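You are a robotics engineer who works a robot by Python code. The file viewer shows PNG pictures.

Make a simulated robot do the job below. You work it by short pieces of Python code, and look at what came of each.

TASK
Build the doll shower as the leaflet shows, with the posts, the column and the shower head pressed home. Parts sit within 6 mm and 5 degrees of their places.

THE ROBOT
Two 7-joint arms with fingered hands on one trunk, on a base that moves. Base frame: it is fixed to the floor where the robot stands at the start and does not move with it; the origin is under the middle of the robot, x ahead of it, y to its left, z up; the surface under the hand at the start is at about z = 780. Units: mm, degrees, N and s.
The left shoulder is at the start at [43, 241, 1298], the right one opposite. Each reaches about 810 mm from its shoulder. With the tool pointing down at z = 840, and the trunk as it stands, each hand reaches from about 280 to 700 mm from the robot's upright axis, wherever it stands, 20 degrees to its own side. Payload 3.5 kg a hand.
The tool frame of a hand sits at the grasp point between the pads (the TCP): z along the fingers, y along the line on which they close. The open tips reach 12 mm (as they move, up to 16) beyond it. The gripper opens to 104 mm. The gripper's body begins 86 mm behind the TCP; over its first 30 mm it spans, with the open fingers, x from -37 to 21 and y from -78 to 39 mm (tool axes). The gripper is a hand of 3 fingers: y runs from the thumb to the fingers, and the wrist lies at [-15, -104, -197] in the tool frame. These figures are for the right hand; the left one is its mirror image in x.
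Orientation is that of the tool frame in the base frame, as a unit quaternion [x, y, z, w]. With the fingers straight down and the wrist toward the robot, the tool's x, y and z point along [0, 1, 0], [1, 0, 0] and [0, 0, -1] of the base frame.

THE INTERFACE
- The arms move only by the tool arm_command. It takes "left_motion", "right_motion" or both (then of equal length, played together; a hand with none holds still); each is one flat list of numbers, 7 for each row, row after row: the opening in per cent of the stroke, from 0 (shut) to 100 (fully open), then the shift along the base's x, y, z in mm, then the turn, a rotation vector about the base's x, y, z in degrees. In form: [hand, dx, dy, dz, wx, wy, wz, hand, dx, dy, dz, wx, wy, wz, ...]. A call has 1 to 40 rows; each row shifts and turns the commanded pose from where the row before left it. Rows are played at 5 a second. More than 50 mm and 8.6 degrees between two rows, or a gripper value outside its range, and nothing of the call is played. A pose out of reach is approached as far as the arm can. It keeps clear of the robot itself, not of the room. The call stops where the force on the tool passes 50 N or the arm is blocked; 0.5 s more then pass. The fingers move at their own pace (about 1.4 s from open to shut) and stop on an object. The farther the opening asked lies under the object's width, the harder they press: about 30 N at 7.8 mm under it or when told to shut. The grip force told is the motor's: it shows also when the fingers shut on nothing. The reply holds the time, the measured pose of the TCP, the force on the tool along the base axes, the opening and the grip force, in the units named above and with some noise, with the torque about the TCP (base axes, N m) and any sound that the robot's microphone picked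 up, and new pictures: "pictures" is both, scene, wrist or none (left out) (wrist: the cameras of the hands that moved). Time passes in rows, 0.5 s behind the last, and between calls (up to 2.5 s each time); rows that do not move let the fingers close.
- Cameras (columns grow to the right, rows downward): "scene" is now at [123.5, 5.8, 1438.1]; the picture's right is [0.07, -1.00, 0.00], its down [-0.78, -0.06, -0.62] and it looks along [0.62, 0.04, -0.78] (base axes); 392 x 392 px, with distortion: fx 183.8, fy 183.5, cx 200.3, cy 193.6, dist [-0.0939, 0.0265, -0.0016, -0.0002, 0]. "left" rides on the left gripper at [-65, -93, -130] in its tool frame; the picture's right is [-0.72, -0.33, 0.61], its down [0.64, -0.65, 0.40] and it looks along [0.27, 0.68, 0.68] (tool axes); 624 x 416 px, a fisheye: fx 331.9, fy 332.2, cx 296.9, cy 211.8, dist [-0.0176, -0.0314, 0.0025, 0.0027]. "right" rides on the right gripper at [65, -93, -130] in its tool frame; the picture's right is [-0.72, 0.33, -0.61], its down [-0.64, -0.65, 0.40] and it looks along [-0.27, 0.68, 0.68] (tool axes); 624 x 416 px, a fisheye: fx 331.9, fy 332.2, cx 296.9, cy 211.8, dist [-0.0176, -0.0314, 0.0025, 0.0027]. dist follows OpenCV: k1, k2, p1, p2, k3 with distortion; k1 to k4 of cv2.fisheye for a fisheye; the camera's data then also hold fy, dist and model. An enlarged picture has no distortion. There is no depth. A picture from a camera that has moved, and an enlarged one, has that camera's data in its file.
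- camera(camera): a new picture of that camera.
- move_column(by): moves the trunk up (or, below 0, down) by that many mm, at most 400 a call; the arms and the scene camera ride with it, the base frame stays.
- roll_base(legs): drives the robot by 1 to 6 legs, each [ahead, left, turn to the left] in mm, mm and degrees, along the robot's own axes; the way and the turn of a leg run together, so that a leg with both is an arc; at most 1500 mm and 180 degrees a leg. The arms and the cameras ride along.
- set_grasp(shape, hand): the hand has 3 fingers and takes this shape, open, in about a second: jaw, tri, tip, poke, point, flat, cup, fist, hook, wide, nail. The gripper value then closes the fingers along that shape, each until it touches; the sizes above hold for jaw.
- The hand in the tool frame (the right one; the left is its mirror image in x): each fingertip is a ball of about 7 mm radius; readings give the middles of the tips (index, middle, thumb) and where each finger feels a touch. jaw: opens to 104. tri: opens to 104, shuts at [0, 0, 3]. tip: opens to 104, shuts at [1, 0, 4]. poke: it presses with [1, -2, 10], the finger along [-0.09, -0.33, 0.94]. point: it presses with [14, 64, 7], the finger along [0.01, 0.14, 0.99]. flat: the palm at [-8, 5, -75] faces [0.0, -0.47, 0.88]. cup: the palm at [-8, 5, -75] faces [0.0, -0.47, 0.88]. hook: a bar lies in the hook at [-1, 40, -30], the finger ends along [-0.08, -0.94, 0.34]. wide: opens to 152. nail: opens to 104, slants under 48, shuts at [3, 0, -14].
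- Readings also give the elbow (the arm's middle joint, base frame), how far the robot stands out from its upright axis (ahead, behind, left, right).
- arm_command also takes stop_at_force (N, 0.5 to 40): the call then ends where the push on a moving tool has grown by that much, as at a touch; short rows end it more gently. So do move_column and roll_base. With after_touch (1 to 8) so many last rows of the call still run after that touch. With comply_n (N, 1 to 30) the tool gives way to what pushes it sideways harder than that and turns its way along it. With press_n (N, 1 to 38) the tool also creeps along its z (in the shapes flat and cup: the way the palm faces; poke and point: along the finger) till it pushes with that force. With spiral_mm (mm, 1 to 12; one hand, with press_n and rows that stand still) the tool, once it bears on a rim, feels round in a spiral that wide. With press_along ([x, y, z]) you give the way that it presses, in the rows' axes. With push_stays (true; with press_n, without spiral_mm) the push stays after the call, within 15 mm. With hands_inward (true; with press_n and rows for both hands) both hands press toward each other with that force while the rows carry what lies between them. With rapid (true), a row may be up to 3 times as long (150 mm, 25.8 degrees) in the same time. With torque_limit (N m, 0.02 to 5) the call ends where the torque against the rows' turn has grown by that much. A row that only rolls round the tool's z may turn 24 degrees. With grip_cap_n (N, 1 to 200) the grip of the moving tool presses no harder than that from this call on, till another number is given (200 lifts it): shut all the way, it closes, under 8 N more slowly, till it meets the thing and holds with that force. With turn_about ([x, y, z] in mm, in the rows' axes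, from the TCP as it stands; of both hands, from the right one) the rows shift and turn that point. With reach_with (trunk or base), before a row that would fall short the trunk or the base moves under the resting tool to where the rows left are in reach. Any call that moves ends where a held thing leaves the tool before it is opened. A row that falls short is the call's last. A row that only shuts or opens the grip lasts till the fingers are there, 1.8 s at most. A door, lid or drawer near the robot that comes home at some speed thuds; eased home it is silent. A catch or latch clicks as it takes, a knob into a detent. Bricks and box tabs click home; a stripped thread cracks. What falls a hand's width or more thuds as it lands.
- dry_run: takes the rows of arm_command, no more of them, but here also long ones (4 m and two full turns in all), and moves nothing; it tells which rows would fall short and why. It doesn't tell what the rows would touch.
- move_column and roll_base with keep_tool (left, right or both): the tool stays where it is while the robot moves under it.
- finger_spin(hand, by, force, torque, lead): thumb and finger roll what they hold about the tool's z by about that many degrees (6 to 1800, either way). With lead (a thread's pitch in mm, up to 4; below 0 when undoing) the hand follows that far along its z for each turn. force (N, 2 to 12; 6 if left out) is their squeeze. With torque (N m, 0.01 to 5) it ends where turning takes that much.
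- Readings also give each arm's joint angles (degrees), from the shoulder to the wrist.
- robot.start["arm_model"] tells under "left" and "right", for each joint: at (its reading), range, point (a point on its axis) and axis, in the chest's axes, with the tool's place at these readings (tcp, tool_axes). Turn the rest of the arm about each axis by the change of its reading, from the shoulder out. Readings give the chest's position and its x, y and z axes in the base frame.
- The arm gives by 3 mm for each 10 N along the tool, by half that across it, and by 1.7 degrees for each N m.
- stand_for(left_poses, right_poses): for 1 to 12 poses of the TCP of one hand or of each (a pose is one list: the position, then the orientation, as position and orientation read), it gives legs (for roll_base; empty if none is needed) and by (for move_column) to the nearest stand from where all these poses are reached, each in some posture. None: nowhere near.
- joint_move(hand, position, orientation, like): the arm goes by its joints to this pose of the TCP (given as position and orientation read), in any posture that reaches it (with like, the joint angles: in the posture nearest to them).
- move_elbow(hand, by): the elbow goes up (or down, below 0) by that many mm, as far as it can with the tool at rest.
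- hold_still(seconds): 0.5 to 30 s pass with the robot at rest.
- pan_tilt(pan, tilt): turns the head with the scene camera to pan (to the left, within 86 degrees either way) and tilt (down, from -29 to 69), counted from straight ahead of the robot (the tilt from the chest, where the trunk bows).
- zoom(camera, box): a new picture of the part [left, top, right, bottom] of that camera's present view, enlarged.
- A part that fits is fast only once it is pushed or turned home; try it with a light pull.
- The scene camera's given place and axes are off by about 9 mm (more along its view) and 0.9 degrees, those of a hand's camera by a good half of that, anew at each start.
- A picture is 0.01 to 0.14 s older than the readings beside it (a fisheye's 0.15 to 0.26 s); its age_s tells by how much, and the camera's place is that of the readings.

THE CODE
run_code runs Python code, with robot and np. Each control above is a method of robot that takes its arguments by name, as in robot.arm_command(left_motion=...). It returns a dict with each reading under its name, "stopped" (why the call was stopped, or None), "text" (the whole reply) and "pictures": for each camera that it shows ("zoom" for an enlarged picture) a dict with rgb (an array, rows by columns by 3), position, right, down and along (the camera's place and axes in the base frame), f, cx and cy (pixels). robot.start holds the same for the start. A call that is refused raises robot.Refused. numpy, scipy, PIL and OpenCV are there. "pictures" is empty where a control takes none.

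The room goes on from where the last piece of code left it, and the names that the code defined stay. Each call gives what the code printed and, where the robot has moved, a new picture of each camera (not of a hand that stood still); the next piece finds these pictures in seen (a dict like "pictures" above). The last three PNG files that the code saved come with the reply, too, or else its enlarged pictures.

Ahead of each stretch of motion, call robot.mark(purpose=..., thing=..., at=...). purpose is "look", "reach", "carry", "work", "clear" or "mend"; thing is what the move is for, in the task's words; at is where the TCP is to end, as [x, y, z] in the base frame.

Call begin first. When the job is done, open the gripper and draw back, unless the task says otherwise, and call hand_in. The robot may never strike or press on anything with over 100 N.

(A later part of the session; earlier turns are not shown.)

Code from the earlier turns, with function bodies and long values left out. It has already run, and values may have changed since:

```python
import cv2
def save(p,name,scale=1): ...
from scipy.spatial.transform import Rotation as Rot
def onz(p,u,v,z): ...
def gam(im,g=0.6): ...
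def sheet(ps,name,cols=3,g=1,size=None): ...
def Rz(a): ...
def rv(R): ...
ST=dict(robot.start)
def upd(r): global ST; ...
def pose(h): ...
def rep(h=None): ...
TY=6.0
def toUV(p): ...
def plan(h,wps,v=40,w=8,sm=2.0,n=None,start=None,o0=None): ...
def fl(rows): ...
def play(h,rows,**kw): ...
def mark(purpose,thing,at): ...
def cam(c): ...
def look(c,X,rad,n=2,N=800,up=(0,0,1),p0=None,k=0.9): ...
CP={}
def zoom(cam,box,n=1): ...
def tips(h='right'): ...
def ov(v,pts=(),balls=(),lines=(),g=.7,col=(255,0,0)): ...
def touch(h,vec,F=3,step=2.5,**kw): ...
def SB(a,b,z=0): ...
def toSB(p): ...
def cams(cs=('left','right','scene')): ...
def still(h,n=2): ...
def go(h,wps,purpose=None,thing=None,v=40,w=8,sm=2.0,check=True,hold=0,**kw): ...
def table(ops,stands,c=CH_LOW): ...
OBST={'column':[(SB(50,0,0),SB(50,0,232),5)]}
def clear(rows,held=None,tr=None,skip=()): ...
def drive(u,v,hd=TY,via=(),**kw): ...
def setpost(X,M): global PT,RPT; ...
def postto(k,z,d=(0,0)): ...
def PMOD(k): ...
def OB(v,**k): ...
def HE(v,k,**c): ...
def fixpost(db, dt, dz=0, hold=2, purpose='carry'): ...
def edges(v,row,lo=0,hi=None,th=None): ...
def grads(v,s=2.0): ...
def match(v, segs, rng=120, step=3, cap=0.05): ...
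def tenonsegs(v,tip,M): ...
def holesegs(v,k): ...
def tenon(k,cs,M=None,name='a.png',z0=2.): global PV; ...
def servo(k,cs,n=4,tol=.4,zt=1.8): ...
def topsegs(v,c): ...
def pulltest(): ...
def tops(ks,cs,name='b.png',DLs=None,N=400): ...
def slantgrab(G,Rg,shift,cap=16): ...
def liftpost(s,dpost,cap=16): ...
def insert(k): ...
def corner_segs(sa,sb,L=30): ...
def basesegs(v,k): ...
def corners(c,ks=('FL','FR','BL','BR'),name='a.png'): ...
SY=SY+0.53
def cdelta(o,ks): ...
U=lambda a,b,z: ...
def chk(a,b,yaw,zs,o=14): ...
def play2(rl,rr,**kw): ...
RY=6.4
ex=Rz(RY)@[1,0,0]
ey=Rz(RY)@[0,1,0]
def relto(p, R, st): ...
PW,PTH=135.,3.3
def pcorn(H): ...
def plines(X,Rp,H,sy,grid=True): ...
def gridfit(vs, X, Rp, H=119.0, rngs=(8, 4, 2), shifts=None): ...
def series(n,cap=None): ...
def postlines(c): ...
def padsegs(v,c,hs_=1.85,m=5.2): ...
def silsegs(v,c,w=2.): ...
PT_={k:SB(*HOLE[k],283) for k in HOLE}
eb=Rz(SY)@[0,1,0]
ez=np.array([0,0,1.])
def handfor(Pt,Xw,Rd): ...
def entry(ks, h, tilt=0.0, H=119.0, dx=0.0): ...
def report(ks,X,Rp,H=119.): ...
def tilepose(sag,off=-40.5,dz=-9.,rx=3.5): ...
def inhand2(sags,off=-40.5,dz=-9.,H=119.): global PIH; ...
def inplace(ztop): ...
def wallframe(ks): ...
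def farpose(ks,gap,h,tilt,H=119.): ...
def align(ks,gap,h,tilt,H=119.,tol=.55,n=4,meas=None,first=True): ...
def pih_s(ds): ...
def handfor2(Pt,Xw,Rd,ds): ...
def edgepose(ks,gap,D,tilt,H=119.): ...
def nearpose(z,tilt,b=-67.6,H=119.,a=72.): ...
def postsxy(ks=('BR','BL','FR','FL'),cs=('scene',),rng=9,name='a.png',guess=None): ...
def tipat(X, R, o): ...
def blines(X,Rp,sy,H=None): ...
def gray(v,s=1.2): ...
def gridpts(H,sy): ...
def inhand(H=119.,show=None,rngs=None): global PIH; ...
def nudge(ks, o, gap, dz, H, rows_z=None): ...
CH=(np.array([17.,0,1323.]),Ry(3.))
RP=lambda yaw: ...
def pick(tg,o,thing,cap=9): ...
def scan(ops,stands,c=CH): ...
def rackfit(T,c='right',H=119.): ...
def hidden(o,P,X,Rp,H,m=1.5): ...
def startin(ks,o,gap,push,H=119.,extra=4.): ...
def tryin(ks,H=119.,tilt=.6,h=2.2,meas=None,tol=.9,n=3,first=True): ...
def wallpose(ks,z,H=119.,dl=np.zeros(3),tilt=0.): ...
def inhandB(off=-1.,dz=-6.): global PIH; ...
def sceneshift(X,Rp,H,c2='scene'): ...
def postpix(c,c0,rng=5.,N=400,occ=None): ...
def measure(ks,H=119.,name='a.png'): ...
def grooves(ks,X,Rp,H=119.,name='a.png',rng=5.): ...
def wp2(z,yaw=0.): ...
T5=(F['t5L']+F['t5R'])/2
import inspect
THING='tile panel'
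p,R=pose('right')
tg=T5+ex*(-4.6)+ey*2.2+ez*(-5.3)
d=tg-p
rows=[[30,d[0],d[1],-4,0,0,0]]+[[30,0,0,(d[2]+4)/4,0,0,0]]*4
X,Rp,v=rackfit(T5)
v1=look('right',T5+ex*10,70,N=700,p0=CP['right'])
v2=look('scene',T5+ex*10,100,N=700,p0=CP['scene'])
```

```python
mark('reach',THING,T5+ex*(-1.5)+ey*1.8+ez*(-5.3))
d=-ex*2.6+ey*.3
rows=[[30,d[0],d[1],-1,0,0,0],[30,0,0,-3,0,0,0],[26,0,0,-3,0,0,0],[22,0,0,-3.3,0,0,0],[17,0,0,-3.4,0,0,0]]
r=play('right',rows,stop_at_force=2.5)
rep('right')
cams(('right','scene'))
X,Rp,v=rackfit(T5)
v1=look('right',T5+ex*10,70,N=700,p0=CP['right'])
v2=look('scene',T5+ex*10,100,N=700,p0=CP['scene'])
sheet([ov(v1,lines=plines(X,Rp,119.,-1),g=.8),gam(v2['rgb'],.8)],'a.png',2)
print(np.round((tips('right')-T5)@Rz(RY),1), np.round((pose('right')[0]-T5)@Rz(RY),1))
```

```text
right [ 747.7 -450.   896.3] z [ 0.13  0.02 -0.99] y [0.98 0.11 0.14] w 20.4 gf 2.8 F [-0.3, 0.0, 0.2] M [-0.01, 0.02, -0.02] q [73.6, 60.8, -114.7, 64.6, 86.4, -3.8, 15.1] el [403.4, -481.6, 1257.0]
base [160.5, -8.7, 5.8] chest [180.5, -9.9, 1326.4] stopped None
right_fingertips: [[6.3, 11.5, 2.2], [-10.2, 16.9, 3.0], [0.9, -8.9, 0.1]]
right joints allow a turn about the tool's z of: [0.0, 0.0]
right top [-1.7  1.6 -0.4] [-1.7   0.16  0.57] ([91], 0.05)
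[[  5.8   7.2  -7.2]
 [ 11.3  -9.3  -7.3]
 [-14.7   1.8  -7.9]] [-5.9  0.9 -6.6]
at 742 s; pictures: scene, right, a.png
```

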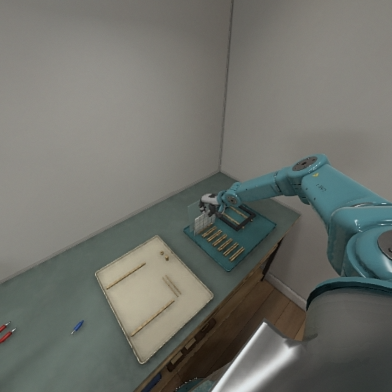

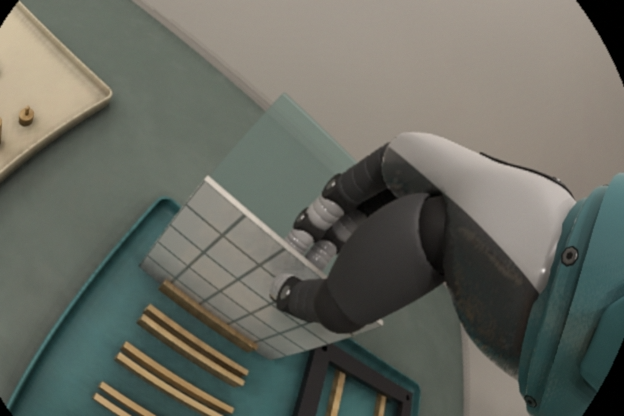

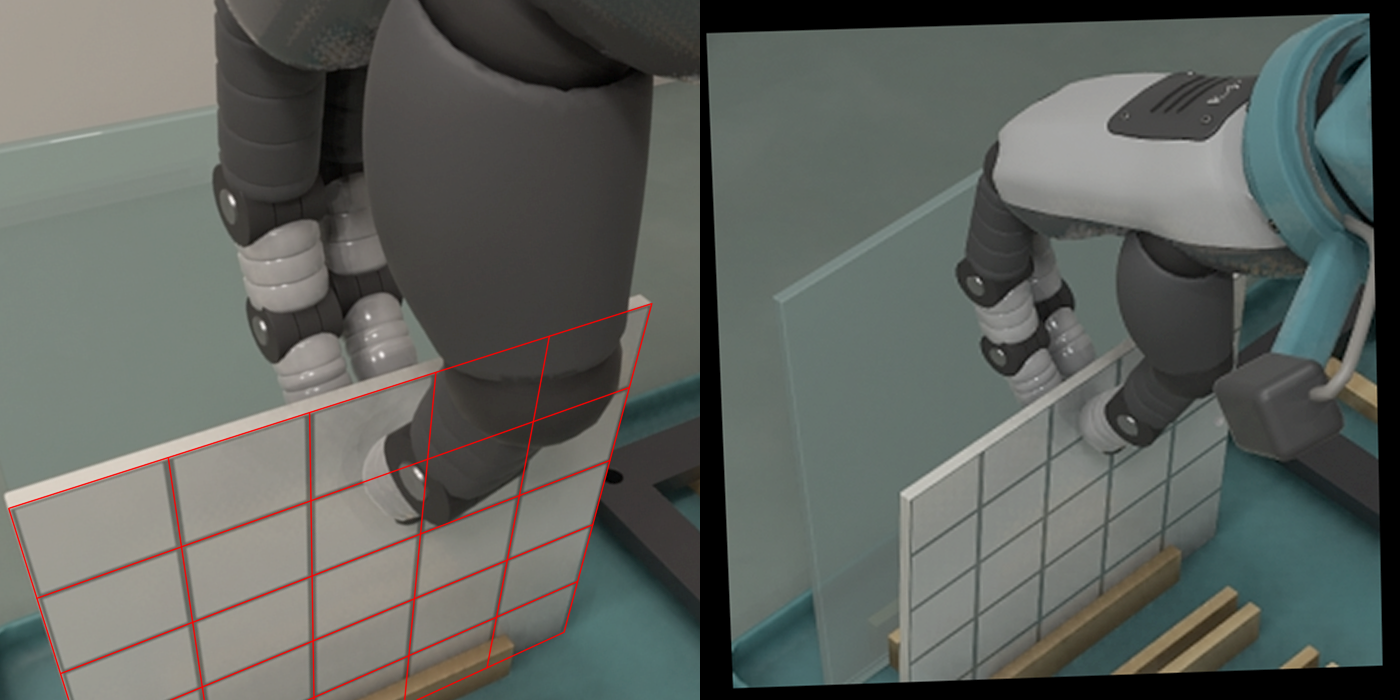

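```python
d=ex*4.5+ey*.6+ez*.6
mark('reach',THING,pose('right')[0]+d)
r=play('right',[[0,*(d*.5),0,0,0],[0,*(d*.5),0,0,0],[0,0,0,0,0,0,0],[0,0,0,0,0,0,0]],grip_cap_n=9)
rep('right')
cams(('right','scene'))
X,Rp,v=rackfit(T5)
p,R=pose('right');PIH=((X-p)@R,R.T@Rp);print(PIH[0],np.degrees(Rot.from_matrix(PIH[1]).as_rotvec()))
v1=look('right',T5+ex*10,70,N=700,p0=CP['right'])
v2=look('scene',T5+ex*10,100,N=700,p0=CP['scene'])
sheet([ov(v1,lines=plines(X,Rp,119.,-1),g=.8),gam(v2['rgb'],.8)],'a.png',2)
print(np.round((tips('right')-T5)@Rz(RY),1), np.round((pose('right')[0]-T5)@Rz(RY),1))
```

```text
right [ 752.3 -449.1  897.5] z [ 0.13  0.02 -0.99] y [0.98 0.11 0.14] w 2.1 gf 8.7 F [1.1, 0.5, -0.5] M [0.01, 0.01, -0.02] q [72.7, 60.3, -112.8, 63.4, 92.5, -4.7, 8.4] el [404.8, -475.9, 1254.4]
base [160.5, -8.7, 5.8] chest [180.5, -10.1, 1326.4] stopped None
left_mean force: [-0.16, -0.09, 0.28]
right_mean force: [-0.25, 0.3, 0.01]
right_fingertips: [[5.6, 5.9, 4.5], [-11.6, 7.0, 4.3], [0.4, -9.3, 3.2]]
right_touch: [[5.3, 0.9, 3.9], [-10.3, 1.0, 3.1], [0.0, -2.9, 3.4]]
right joints allow a turn about the tool's z of: [0.0, 0.0]
right top [-3.2  1.3 -1.5] [-2.35  0.13  0.73] ([105], 0.05)
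[ 0.   -1.45 -4.12] [5.45 0.03 0.75]
[[  5.3   6.9  -9.1]
 [  6.3 -10.3  -8.7]
 [-10.    1.7  -9.8]] [-1.2  1.3 -5.4]
at 744 s; pictures: scene, right, a.png
```

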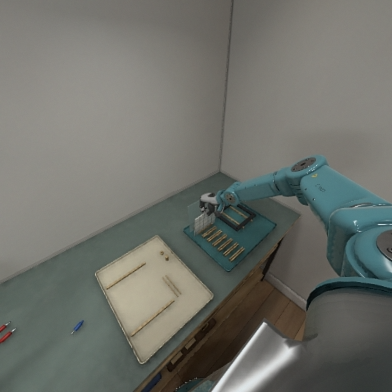

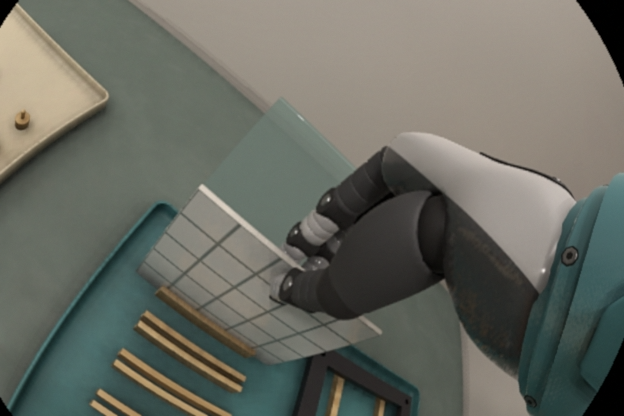

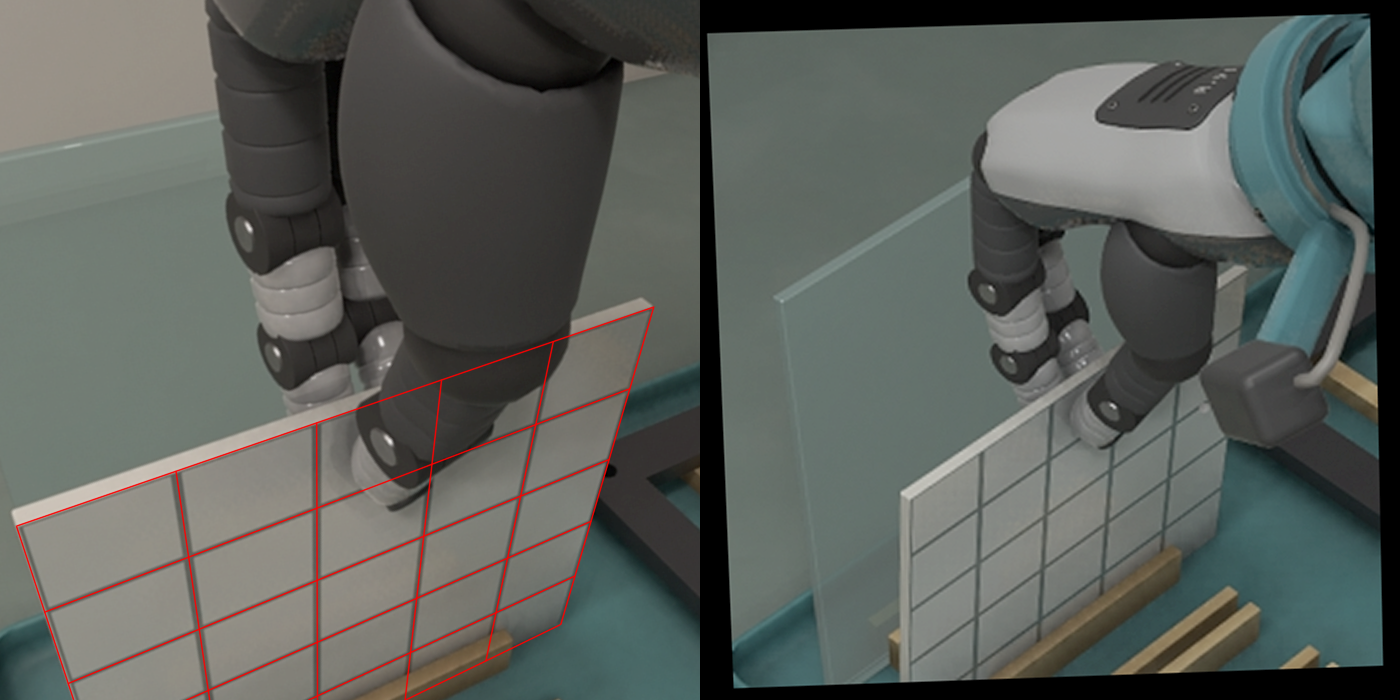

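```python
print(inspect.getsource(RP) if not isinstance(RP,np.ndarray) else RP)
S7=(165,100,25)
p,R=pose('right')
p1,R1=relto(SB(0,-72,422),RP(SY+90),S7)
wps=[(p+ez*24,R,0,14),(p+ez*70-ex*30+ey*20,R,0,28),(p1,R1,0,42)]
rows=plan('right',wps,40,6,2.)
print(len(rows),p1,robot.dry_run(right_motion=fl(rows))['text'])
```

```text
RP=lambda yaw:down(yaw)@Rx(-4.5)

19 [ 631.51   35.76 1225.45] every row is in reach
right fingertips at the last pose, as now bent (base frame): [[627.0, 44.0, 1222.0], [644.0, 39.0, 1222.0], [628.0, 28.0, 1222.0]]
at 744 s; pictures: scene
```

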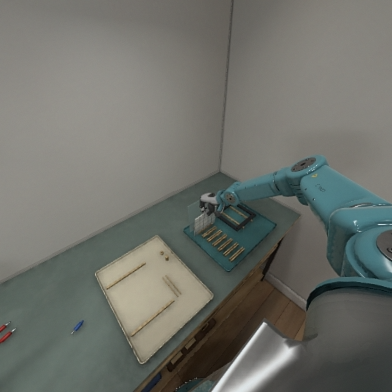

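```python
mark('carry',THING,SB(0,-72,422))
r=play('right',rows)
print(ST['right_grip_width'],ST.get('right_touch'))
if not r['stopped']:
    drive(165,100,TY+25)
    x,y,h=ST['robot x, y, heading']
    dd=SB(0,-72,290)-np.array([x,y,0])-Rz(h)@[123,0,0]
    pan=np.degrees(np.arctan2(dd[1],dd[0]))-h
    print(pan)
    upd(robot.pan_tilt(pan=float(pan),tilt=38))
    rep('right');print(toSB(pose('right')[0]))
    cams(('right','scene','left'))
    X,Rp=inhand(119.)
    o=postsxy(('FR','BR','FL','BL'),('scene','left'),6,'a.png',guess=PT_)
```

```text
1.1 [[6.7, 1.5, 4.4], [-11.0, 1.5, 2.8], [0.3, -1.8, 2.5]]
drive -> [164.66  92.39] 31.1 None
0.41306350170096096
right [ 561.6  354.6 1225.5] z [-0.01  0.08 -1.  ] y [-0.09  0.99  0.08] w 1.1 gf 9.0 F [-0.7, 0.1, -0.6] M [-0.02, 0.0, 0.02] q [103.9, 29.6, -88.1, 98.2, 96.5, -54.4, 6.0] el [607.7, -39.1, 1380.6]
base [154.1, 109.3, 31.1] chest [171.5, 124.4, 1329.1] stopped None
right_fingertips: [[7.6, 6.7, 3.7], [-10.8, 6.5, 3.1], [-0.2, -8.4, 3.2]]
right_touch: [[6.0, 2.0, 4.2], [-10.9, 2.1, 2.8], [-0.4, -1.6, 2.8]]
[  0.43 -74.92 422.05]
in hand [ 1.7  2.4 -7. ] [ 5.1  -0.65 -1.93] ([110], 0.07) t 751.4
FR scene [-3.41 -0.54] 0.53
FR left [ 2.24 -4.55] 0.74
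BR scene [-0.26 -1.01] 0.43
BR left [12.17 -5.58] 0.8
FL scene [-0.38 -1.18] 0.65
FL left [ 8.11 -2.77] 0.93
BL scene [1.69 1.13] 0.63
BL left [1.08 1.23] 0.87
at 751 s; pictures: scene, right, left, a.png
```

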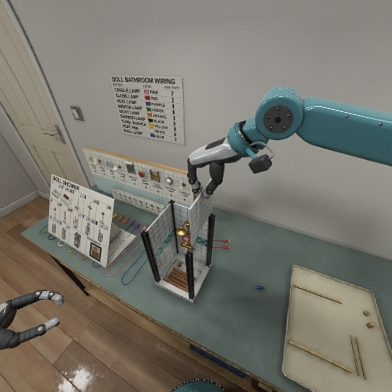

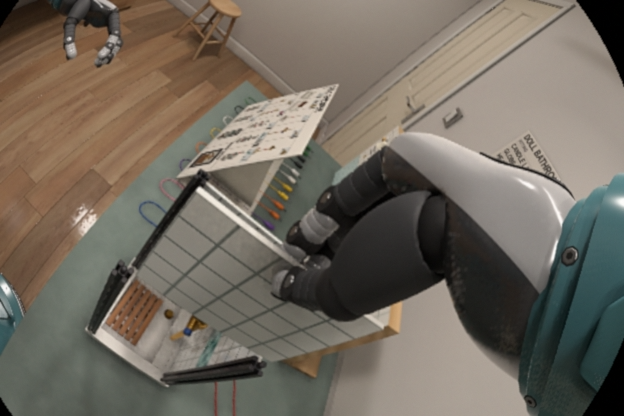

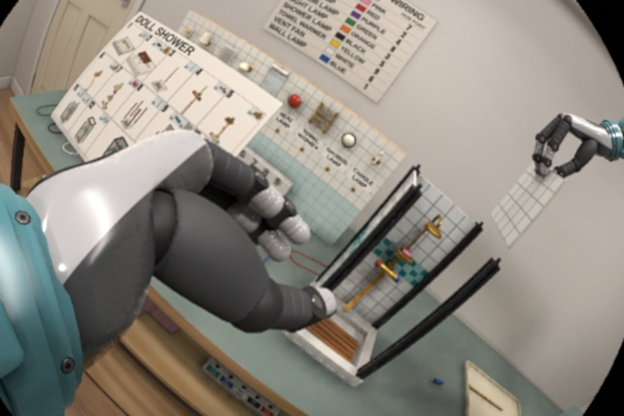

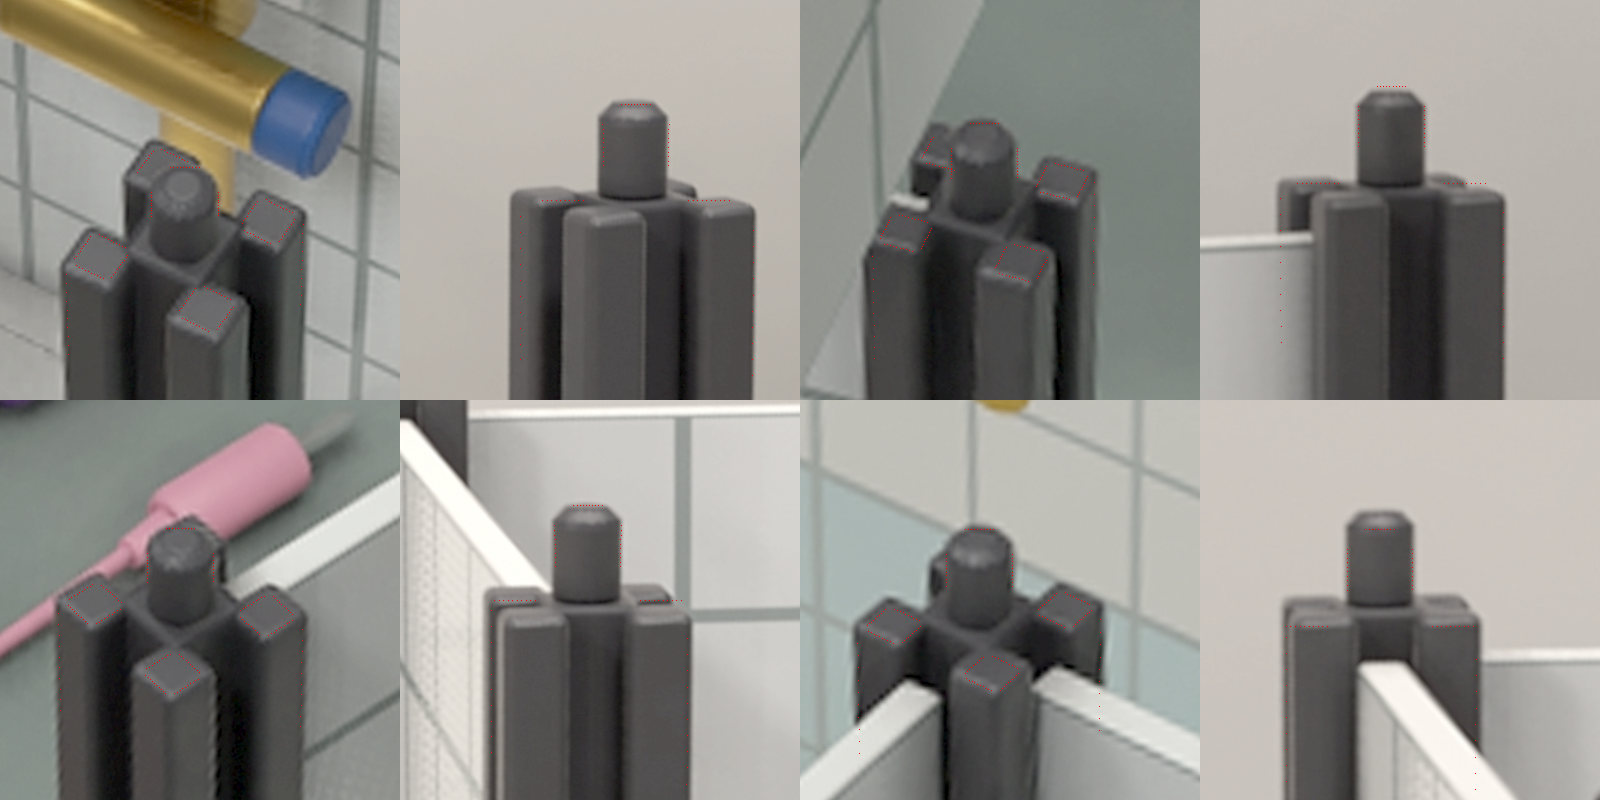

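```python
ks=('FR','BR')
for k in ('FR','BR','FL','BL'): PT_[k]=o[k,'scene']
C2='scene'
X,Rp=pose('right')[0]+pose('right')[1]@PIH[0],pose('right')[1]@PIH[1]
p1,R1=farpose(ks,2.3,11,.6,119.)
go('right',[(p1,R1,0)],'carry',THING,v=6,w=1.5,sm=.8,hold=3)
X,Rp,oo=measure(ks,119.,'a.png')
print({k:np.round(toSB(PT_[k]),1) for k in ks})
C2='left';sv=dict(PT_)
X,Rp,oo=measure(ks,119.,'b.png')
print({k:np.round(toSB(PT_[k]),1) for k in ks})
```

```text
in hand [-1.1  1.5 -6.3] [ 5.02 -0.65 -1.93] ([110], 0.07) t 752.8
FR top [-74.74 -72.61 284.41] 2nd frame [-75.59 -72.66 283.88] miss 0.03 score 0.8 0.66 angle 31
BR top [ 68.79 -71.77 284.3 ] 2nd frame [ 68.36 -71.95 283.82] miss 0.03 score 0.47 0.58 angle 16
span 143.54 ([101], 0.04)
corners (gap to groove bottom, across, height) [[3.2, -0.8, 11.11], [-2.05, -1.58, 9.55]] lean [-0.1  0.7  0.3]
{'FR': array([-74.7, -72.6, 284.4]), 'BR': array([ 68.8, -71.8, 284.3])}
in hand [-1.1  1.5 -6.3] [ 5.04 -0.66 -1.92] ([110], 0.07) t 752.8
FR top [-74.89 -72.68 284.1 ] 2nd frame [-74.96 -73.08 284.93] miss 0.62 score 0.81 0.78 angle 93
BR top [ 71.98 -72.86 284.12] 2nd frame [ 71.97 -73.31 285.43] miss 0.11 score 0.52 0.8 angle 66
span 146.88 ([114], 0.04)
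corners (gap to groove bottom, across, height) [[3.36, -0.73, 11.4], [1.13, -0.57, 9.74]] lean [-0.1  0.7 -0.1]
{'FR': array([-74.9, -72.7, 284.1]), 'BR': array([ 72. , -72.9, 284.1])}
at 753 s; pictures: scene, right, a.png, b.png
```

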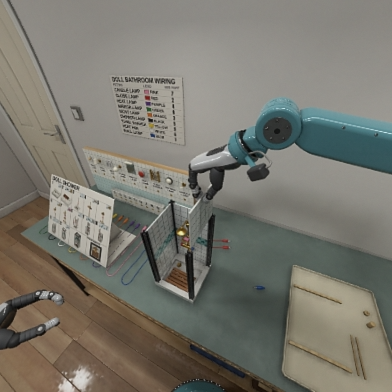

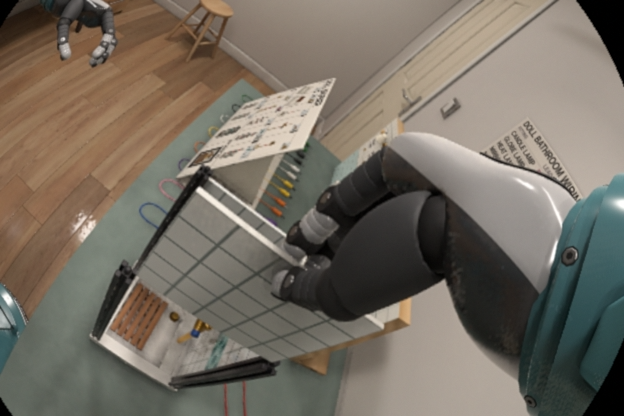

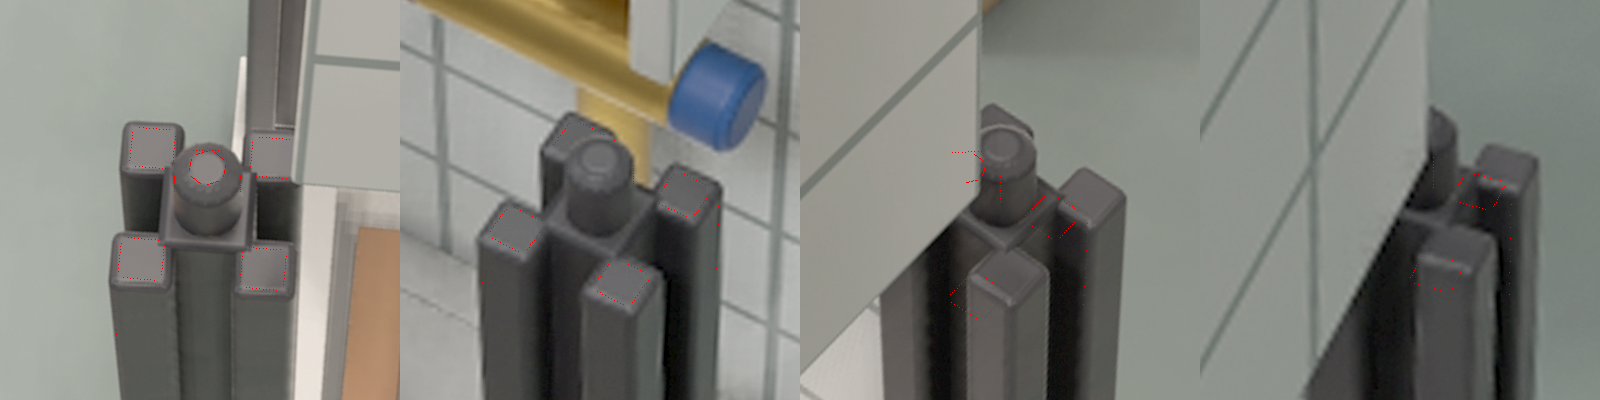

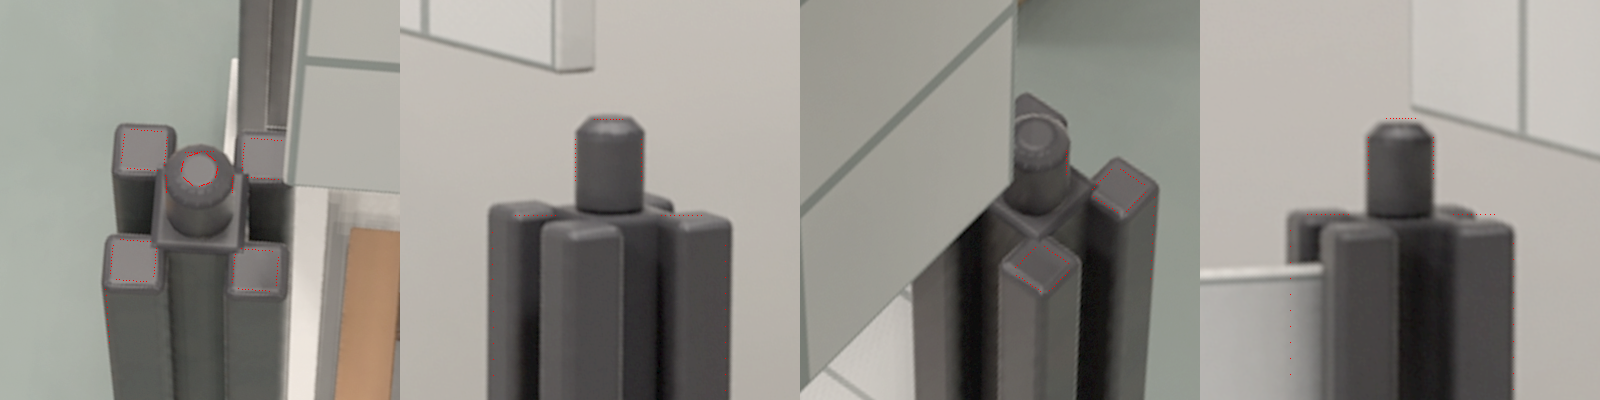

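```python
C2='left'
X,Rp,oo=tryin(ks,119.,n=1)
```

```text
in hand [-0.3  0.2 -6.6] [ 5.26 -0.67 -1.86] ([110], 0.07) t 754.1
FR top [-76.07 -73.15 285.13] 2nd frame [-75.8  -72.54 284.97] miss 0.56 score 0.75 0.83 angle 93
BR top [ 71.28 -73.32 284.97] 2nd frame [ 71.55 -72.69 285.24] miss 0.13 score 0.49 0.82 angle 65
span 147.35 ([113], 0.05)
corners (gap to groove bottom, across, height) [[2.19, 0.65, 3.38], [2.77, 0.65, 1.93]] lean [-0.1  0.7  0. ]
in hand [-1.3  1.3 -7. ] [ 5.28 -0.86 -1.84] ([110], 0.07) t 755.2
FR top [-75.86 -72.3  285.23] 2nd frame [-76.21 -72.9  284.96] miss 0.09 score 0.8 0.83 angle 93
BR top [ 71.39 -72.59 285.59] 2nd frame [ 71.28 -72.78 285.3 ] miss 0.38 score 0.5 0.76 angle 65
span 147.25 ([114], 0.05)
corners (gap to groove bottom, across, height) [[2.66, -0.41, -0.8], [2.2, -0.07, -2.6]] lean [ 0.   0.6 -0.1]
at 755 s; pictures: scene, right, a.png
```

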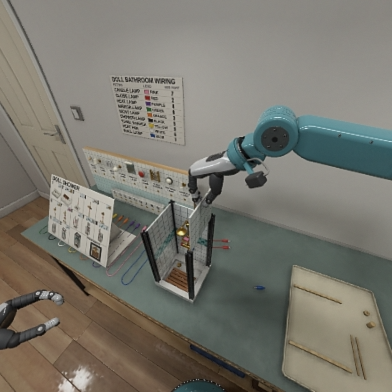

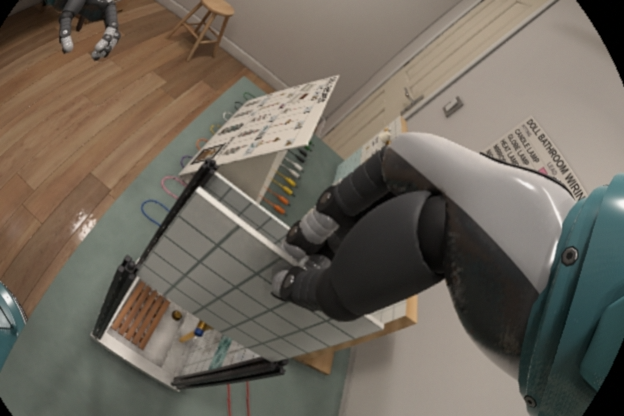

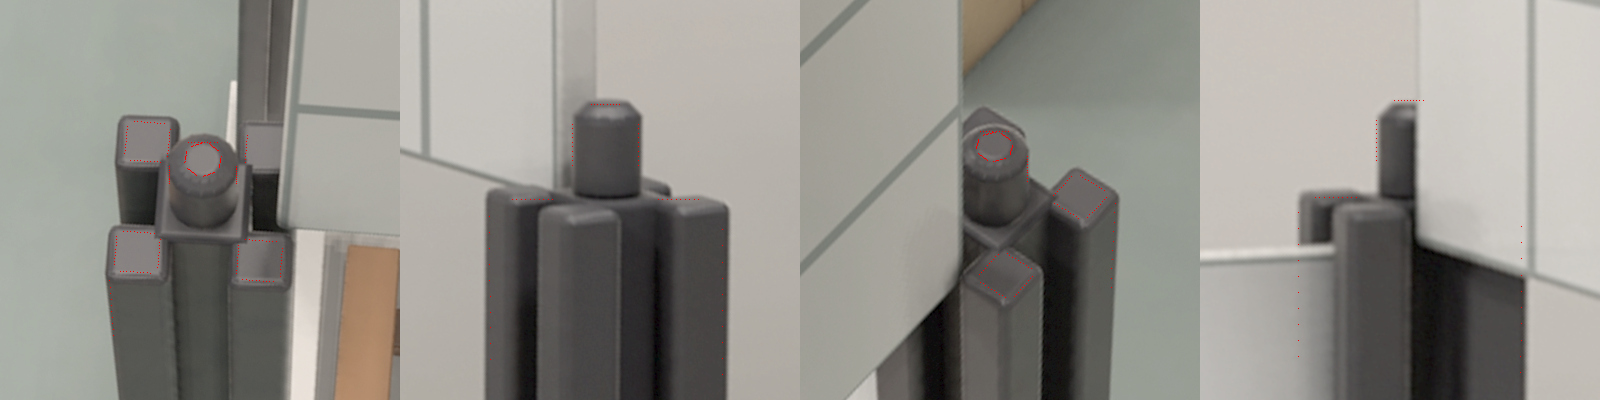

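```python
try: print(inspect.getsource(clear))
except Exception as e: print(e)
v=look('left',SB(10,-20,170),190,N=1000,p0=cam('left'))
v2=look('scene',SB(10,-20,170),190,N=1000,p0=cam('scene'))
sheet([v,v2],'a.png',2,.8)
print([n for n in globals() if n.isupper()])
```

```text
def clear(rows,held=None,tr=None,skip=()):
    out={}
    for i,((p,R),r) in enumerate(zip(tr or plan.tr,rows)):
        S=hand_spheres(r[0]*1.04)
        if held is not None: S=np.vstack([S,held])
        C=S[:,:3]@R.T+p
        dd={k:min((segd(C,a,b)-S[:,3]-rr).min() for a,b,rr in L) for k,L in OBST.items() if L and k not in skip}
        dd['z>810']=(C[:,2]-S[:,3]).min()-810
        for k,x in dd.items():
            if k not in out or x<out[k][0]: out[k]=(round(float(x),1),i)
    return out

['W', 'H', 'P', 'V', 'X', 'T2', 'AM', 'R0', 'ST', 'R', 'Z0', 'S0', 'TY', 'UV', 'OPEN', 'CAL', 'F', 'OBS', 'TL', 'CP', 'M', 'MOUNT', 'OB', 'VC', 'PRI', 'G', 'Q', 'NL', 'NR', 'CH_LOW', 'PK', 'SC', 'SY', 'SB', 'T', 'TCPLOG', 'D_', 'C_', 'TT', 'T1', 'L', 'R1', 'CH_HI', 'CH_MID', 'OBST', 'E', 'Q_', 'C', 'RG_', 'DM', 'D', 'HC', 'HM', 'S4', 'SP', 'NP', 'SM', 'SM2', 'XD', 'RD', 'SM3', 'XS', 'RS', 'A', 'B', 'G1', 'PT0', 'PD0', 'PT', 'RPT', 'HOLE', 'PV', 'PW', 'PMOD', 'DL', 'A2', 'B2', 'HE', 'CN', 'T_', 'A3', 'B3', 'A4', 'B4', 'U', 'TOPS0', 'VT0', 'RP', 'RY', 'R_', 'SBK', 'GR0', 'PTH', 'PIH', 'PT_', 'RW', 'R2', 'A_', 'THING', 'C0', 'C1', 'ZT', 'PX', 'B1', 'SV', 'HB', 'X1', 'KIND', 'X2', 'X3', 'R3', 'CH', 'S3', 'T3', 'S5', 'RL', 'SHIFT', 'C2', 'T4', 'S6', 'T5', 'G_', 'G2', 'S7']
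at 755 s; pictures: a.png
```

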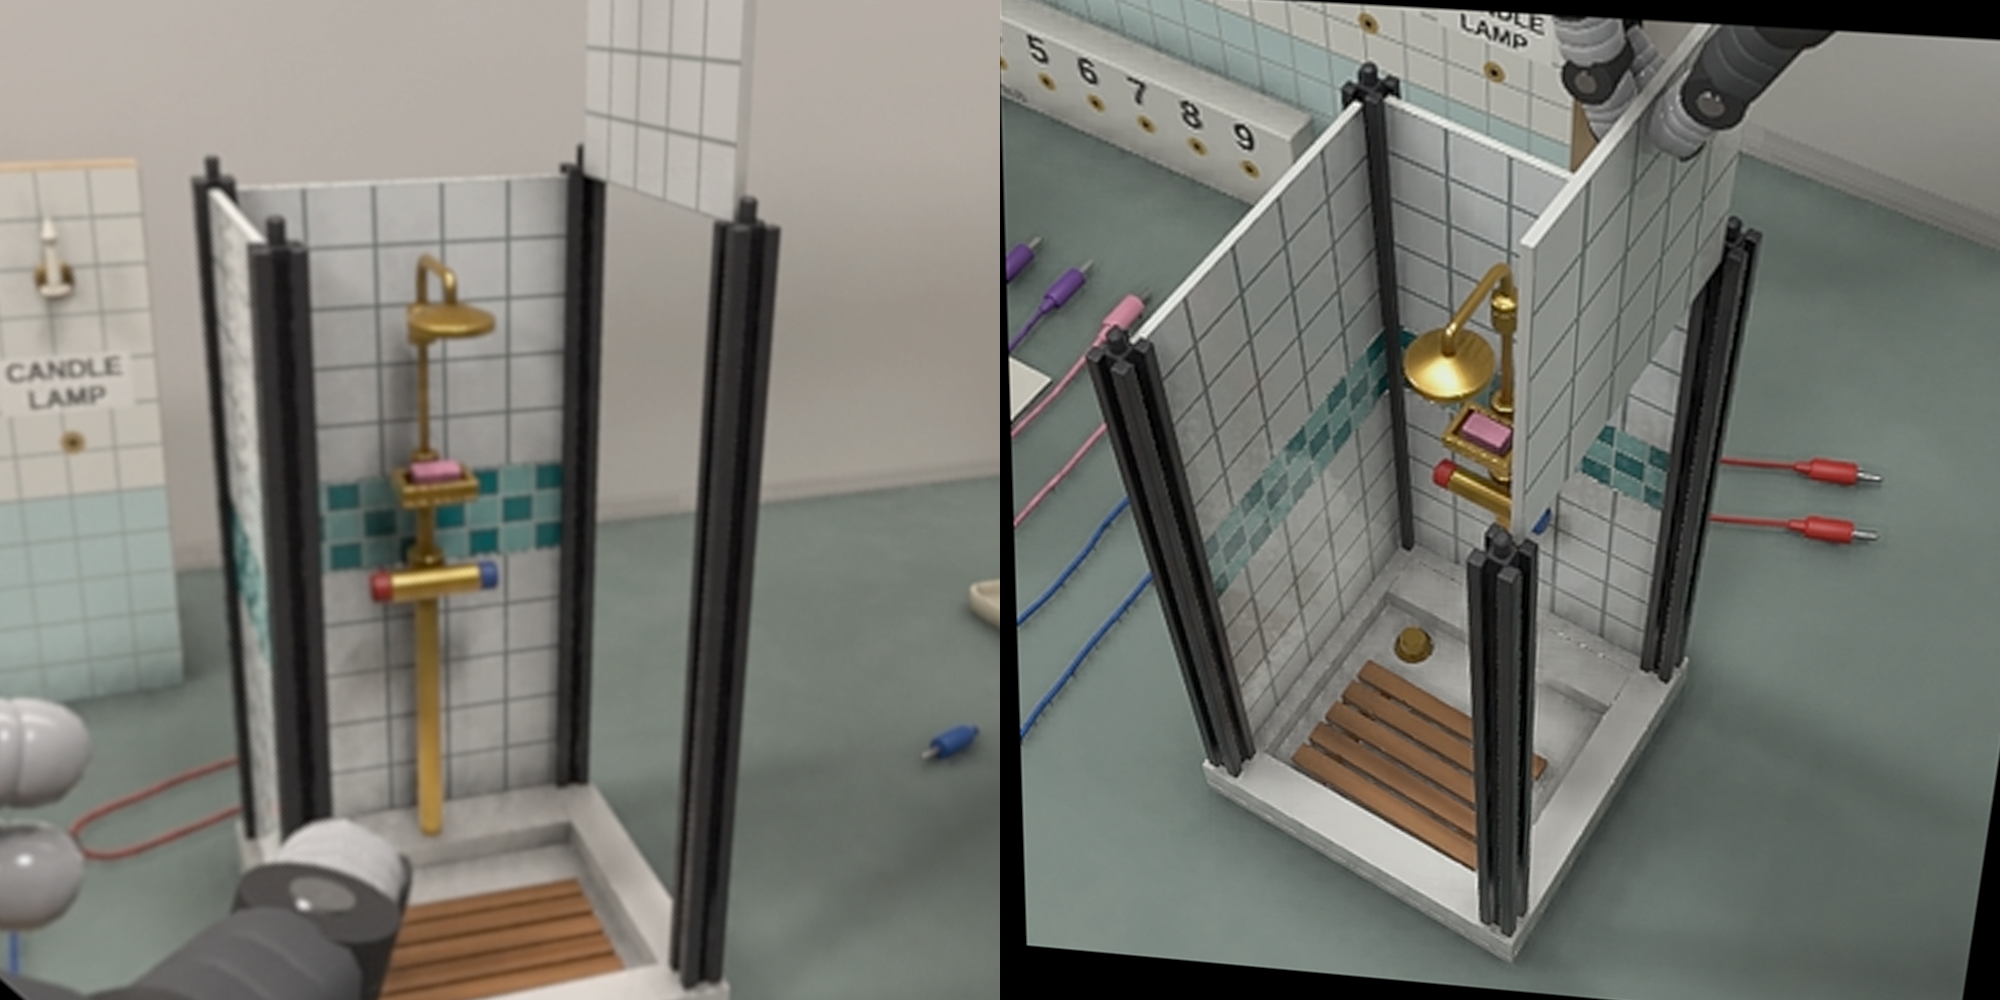

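```python
print({k:[(np.round(toSB(a)).tolist(),np.round(toSB(b)).tolist(),r) for a,b,r in L] for k,L in OBST.items() if k=='column'})
p,R=pose('right')
dl=((PT_['FR']+PT_['BR'])/2-SB(0,-72,0))*[1,1,0]
wps=[]
for z in (265,230,160,80,10):
    f=z/283.
    p1,R1=wallpose(ks,z,119.,dl*f,tilt=.3*f);wps.append((p1,R1,0,{265:7,230:12}.get(z,20)))
rows=plan('right',wps,20,3,1.5)
print(len(rows),clear(rows,skip=('rack',)))
print(robot.dry_run(right_motion=fl(rows))['text'])
print(np.round(rows,1)[:5], toSB(p), [np.round(toSB(w[0]),1) for w in wps])
```

```text
{'column': [([50.0, -0.0, 0.0], [50.0, -0.0, 254.0], 5), ([48.0, 0.0, 255.0], [12.0, -0.0, 255.0], 4), ([10.0, -8.0, 244.0], [10.0, 8.0, 244.0], 9), ([2.0, 0.0, 244.0], [18.0, -0.0, 244.0], 9), ([39.0, -21.0, 127.0], [39.0, 21.0, 127.0], 6.5), ([30.0, -10.0, 172.0], [30.0, 10.0, 172.0], 7), ([45.0, -10.0, 172.0], [45.0, 10.0, 172.0], 7), ([50.0, -0.0, 235.0], [50.0, -0.0, 250.0], 7)]}
19 {'column': (20.2, 13), 'posts': (29.4, 18), 'z>810': (102.8, 18)}
every row is in reach
right fingertips at the last pose, as now bent (base frame): [[554.0, 362.0, 923.0], [570.0, 365.0, 923.0], [561.0, 348.0, 923.0]]
[[  0.   -0.1   0.   -2.3   0.   -0.   -0. ]
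 [  0.   -0.2   0.   -5.8   0.   -0.1  -0. ]
 [  0.   -0.3   0.   -6.8   0.   -0.1  -0. ]
 [  0.   -0.1   0.   -8.8   0.   -0.1  -0. ]
 [  0.    0.    0.  -11.1   0.   -0.   -0. ]] [ -2.22 -73.26 395.65] [array([ -3. , -73.1, 376.9]), array([ -2.8, -73. , 341.9]), array([ -2.3, -72.9, 271.9]), array([ -1.9, -72.8, 191.9]), array([ -1.5, -72.7, 121.9])]
at 755 s; pictures: scene
```

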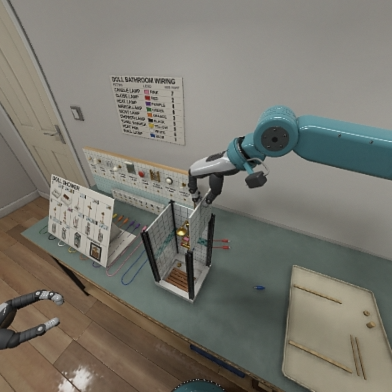

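```python
mark('carry',THING,wallpose(ks,0,119.)[0])
r=play('right',rows)
print(ST['right_wrist_force'],ST.get('right_touch'))
cams(('right','left'));X,Rp=inhand(119.)
print('bottom corners',np.round(toSB(X+Rp@[PW/2,0,119]),1),np.round(toSB(X+Rp@[-PW/2,0,119]),1))
zb=toSB(X+Rp@[0,0,119])[2]
if 5<zb<15:
    r=touch('right',[0,0,-zb-1.5],2)
    rep('right')
    cams(('right','left','scene'));X,Rp=inhand(119.)
    print('bottom corners',np.round(toSB(X+Rp@[PW/2,0,119]),1),np.round(toSB(X+Rp@[-PW/2,0,119]),1))
v=look('left',SB(0,-72,140),190,N=800,p0=CP['left'])
v2=look('scene',SB(0,-72,140),190,N=800,p0=cam('scene'))
sheet([v,v2],'a.png',2,.8)
```

```text
[-1.2, 0.9, -0.9] [[6.0, 1.7, 4.4], [-11.3, 1.2, 3.1], [0.5, -1.5, 2.9]]
in hand [-1.   0.9 -3.4] [ 4.7  -0.21 -2.41] ([110], 0.07) t 759.4
bottom corners [-68.2 -72.    8.8] [ 66.8 -70.6   7.7]
right [559.6 357.4 917.8] z [-0.02  0.08 -1.  ] y [-0.06  0.99  0.08] w 1.0 gf 8.8 F [0.1, -0.2, 1.1] M [-0.01, 0.0, 0.02] q [72.7, 23.8, -103.8, 84.1, 68.5, -25.1, 6.6] el [587.4, -19.7, 1222.3]
base [154.1, 109.3, 31.1] chest [170.7, 124.8, 1326.7] stopped None
right_fingertips: [[7.6, 6.7, 3.7], [-9.9, 7.2, 4.3], [-0.1, -7.6, 2.0]]
right_touch: [[6.6, 2.6, 3.8], [-10.4, 2.1, 3.1], [0.8, -1.9, 2.8]]
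right joints allow a turn about the tool's z of: [0.0, 0.0]
in hand [-2.1 -0.1 -5.5] [ 4.64 -0.25 -2.32] ([110], 0.07) t 760.5
bottom corners [-67.4 -72.7   1.3] [ 67.6 -71.5   0.3]
at 761 s; pictures: scene, right, a.png
```

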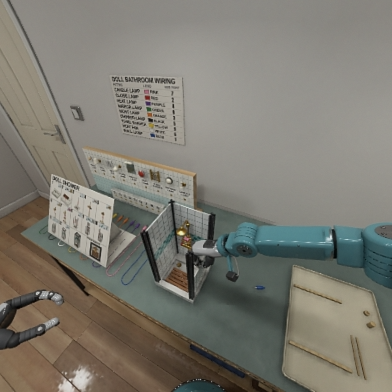

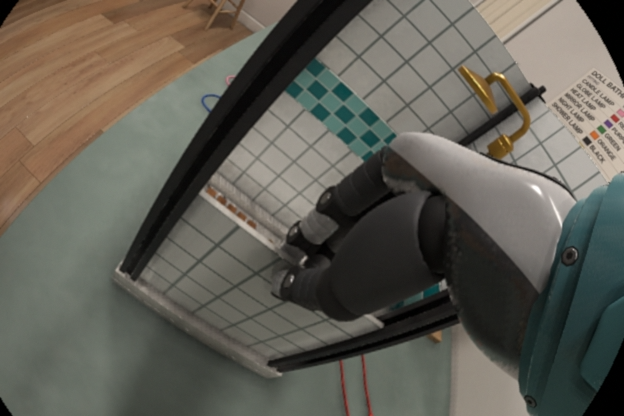

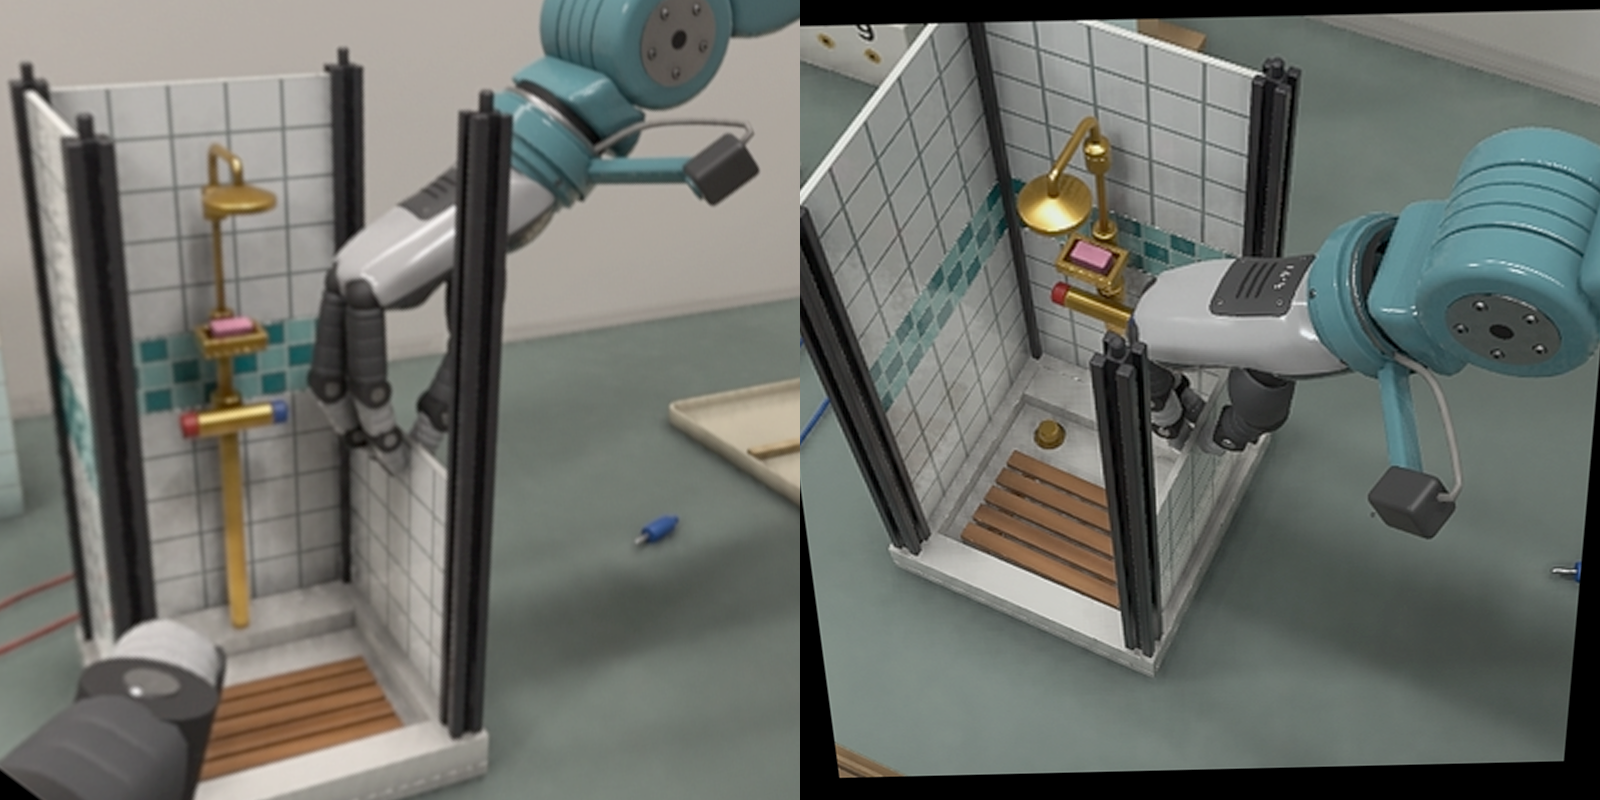

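```python
GL=T5+ex*46+ey*1.5+ez*40
ops={'g':(GL-ez*6,RP(RY)),'h':(GL+ez*35,RP(RY)),'u':(GL+ez*60-ex*30,RP(RY))}
table(ops,[(158,-25,0),(160,-60,0),(165,-25,0),(165,-60,0),(165,-100,0)],CH)
S8=(162,-50,0)
p,R=pose('right')
p1,R1=relto(GL+ez*45,RP(RY),S8)
print(toSB(p1),toUV(p1))
wps=[(p,R,12),(p+ez*28,R,12,14),(p+ez*60-eb*40,R,12,25),(p+ez*90-eb*130,R,12,35),(p1,R1,30,42)]
rows=plan('right',wps,40,7,1.6)
print(len(rows),clear(rows,skip=('rack',)))
print(robot.dry_run(right_motion=fl(rows))['text'])
print(np.round(rows[:6],1))
```

```text
(158, -25, 0)   (160, -60, 0)   (165, -25, 0)   (165, -60, 0)   (165, -100, 0) 
g            564/38/ -52/ -29 551/48/ -25/   4 558/43/ -54/ -28 546/50/ -25/   7 535/56/ -28/  22 
h            551/47/ -60/ -25 537/55/ -32/   9 545/51/ -30/  -2 533/57/ -32/  11 521/62/ -35/  22 
u            520/63/ -36/   7 505/69/ -41/  15 514/66/ -39/   7 500/71/ -41/  16 488/66/ -42/  27 
[ 305.18 -454.87  184.45] [897.1  -88.57 987.9 ]
19 {'column': (18.8, 2), 'posts': (29.3, 0), 'z>810': (96.3, 0)}
every row is in reach
right fingertips at the last pose, as now bent (base frame): [[904.0, 13.0, 983.0], [914.0, -1.0, 983.0], [896.0, 0.0, 984.0]]
[[  5.5   0.    0.    1.3   0.    0.    0. ]
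 [ 11.6   0.    0.    8.    0.    0.    0. ]
 [ 12.    0.1  -1.4  13.4   0.    0.    0. ]
 [ 12.    1.  -10.3  14.4   0.    0.    0. ]
 [ 12.    1.8 -18.8  14.8   0.    0.    0. ]
 [ 12.    2.4 -25.1  12.9   0.    0.    0. ]]
at 761 s; pictures: scene
```

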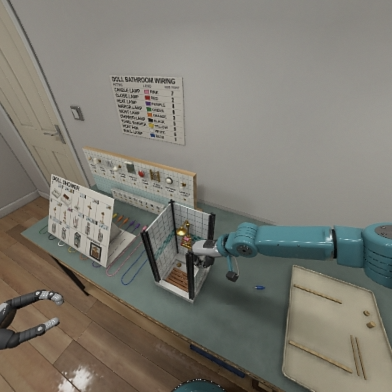

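```python
sc=cam('scene')
for q in [(280,226),(330,243),(380,258)]:
    print(np.round(toUV(onz(sc,*q,780.))))
save(cv2.resize(sc['rgb'],(1176,1176),interpolation=cv2.INTER_CUBIC),'a.png')
```

```text
[1038.   50.  780.]
[1026. -192.  780.]
[1027. -406.  780.]
at 761 s; pictures: a.png
```

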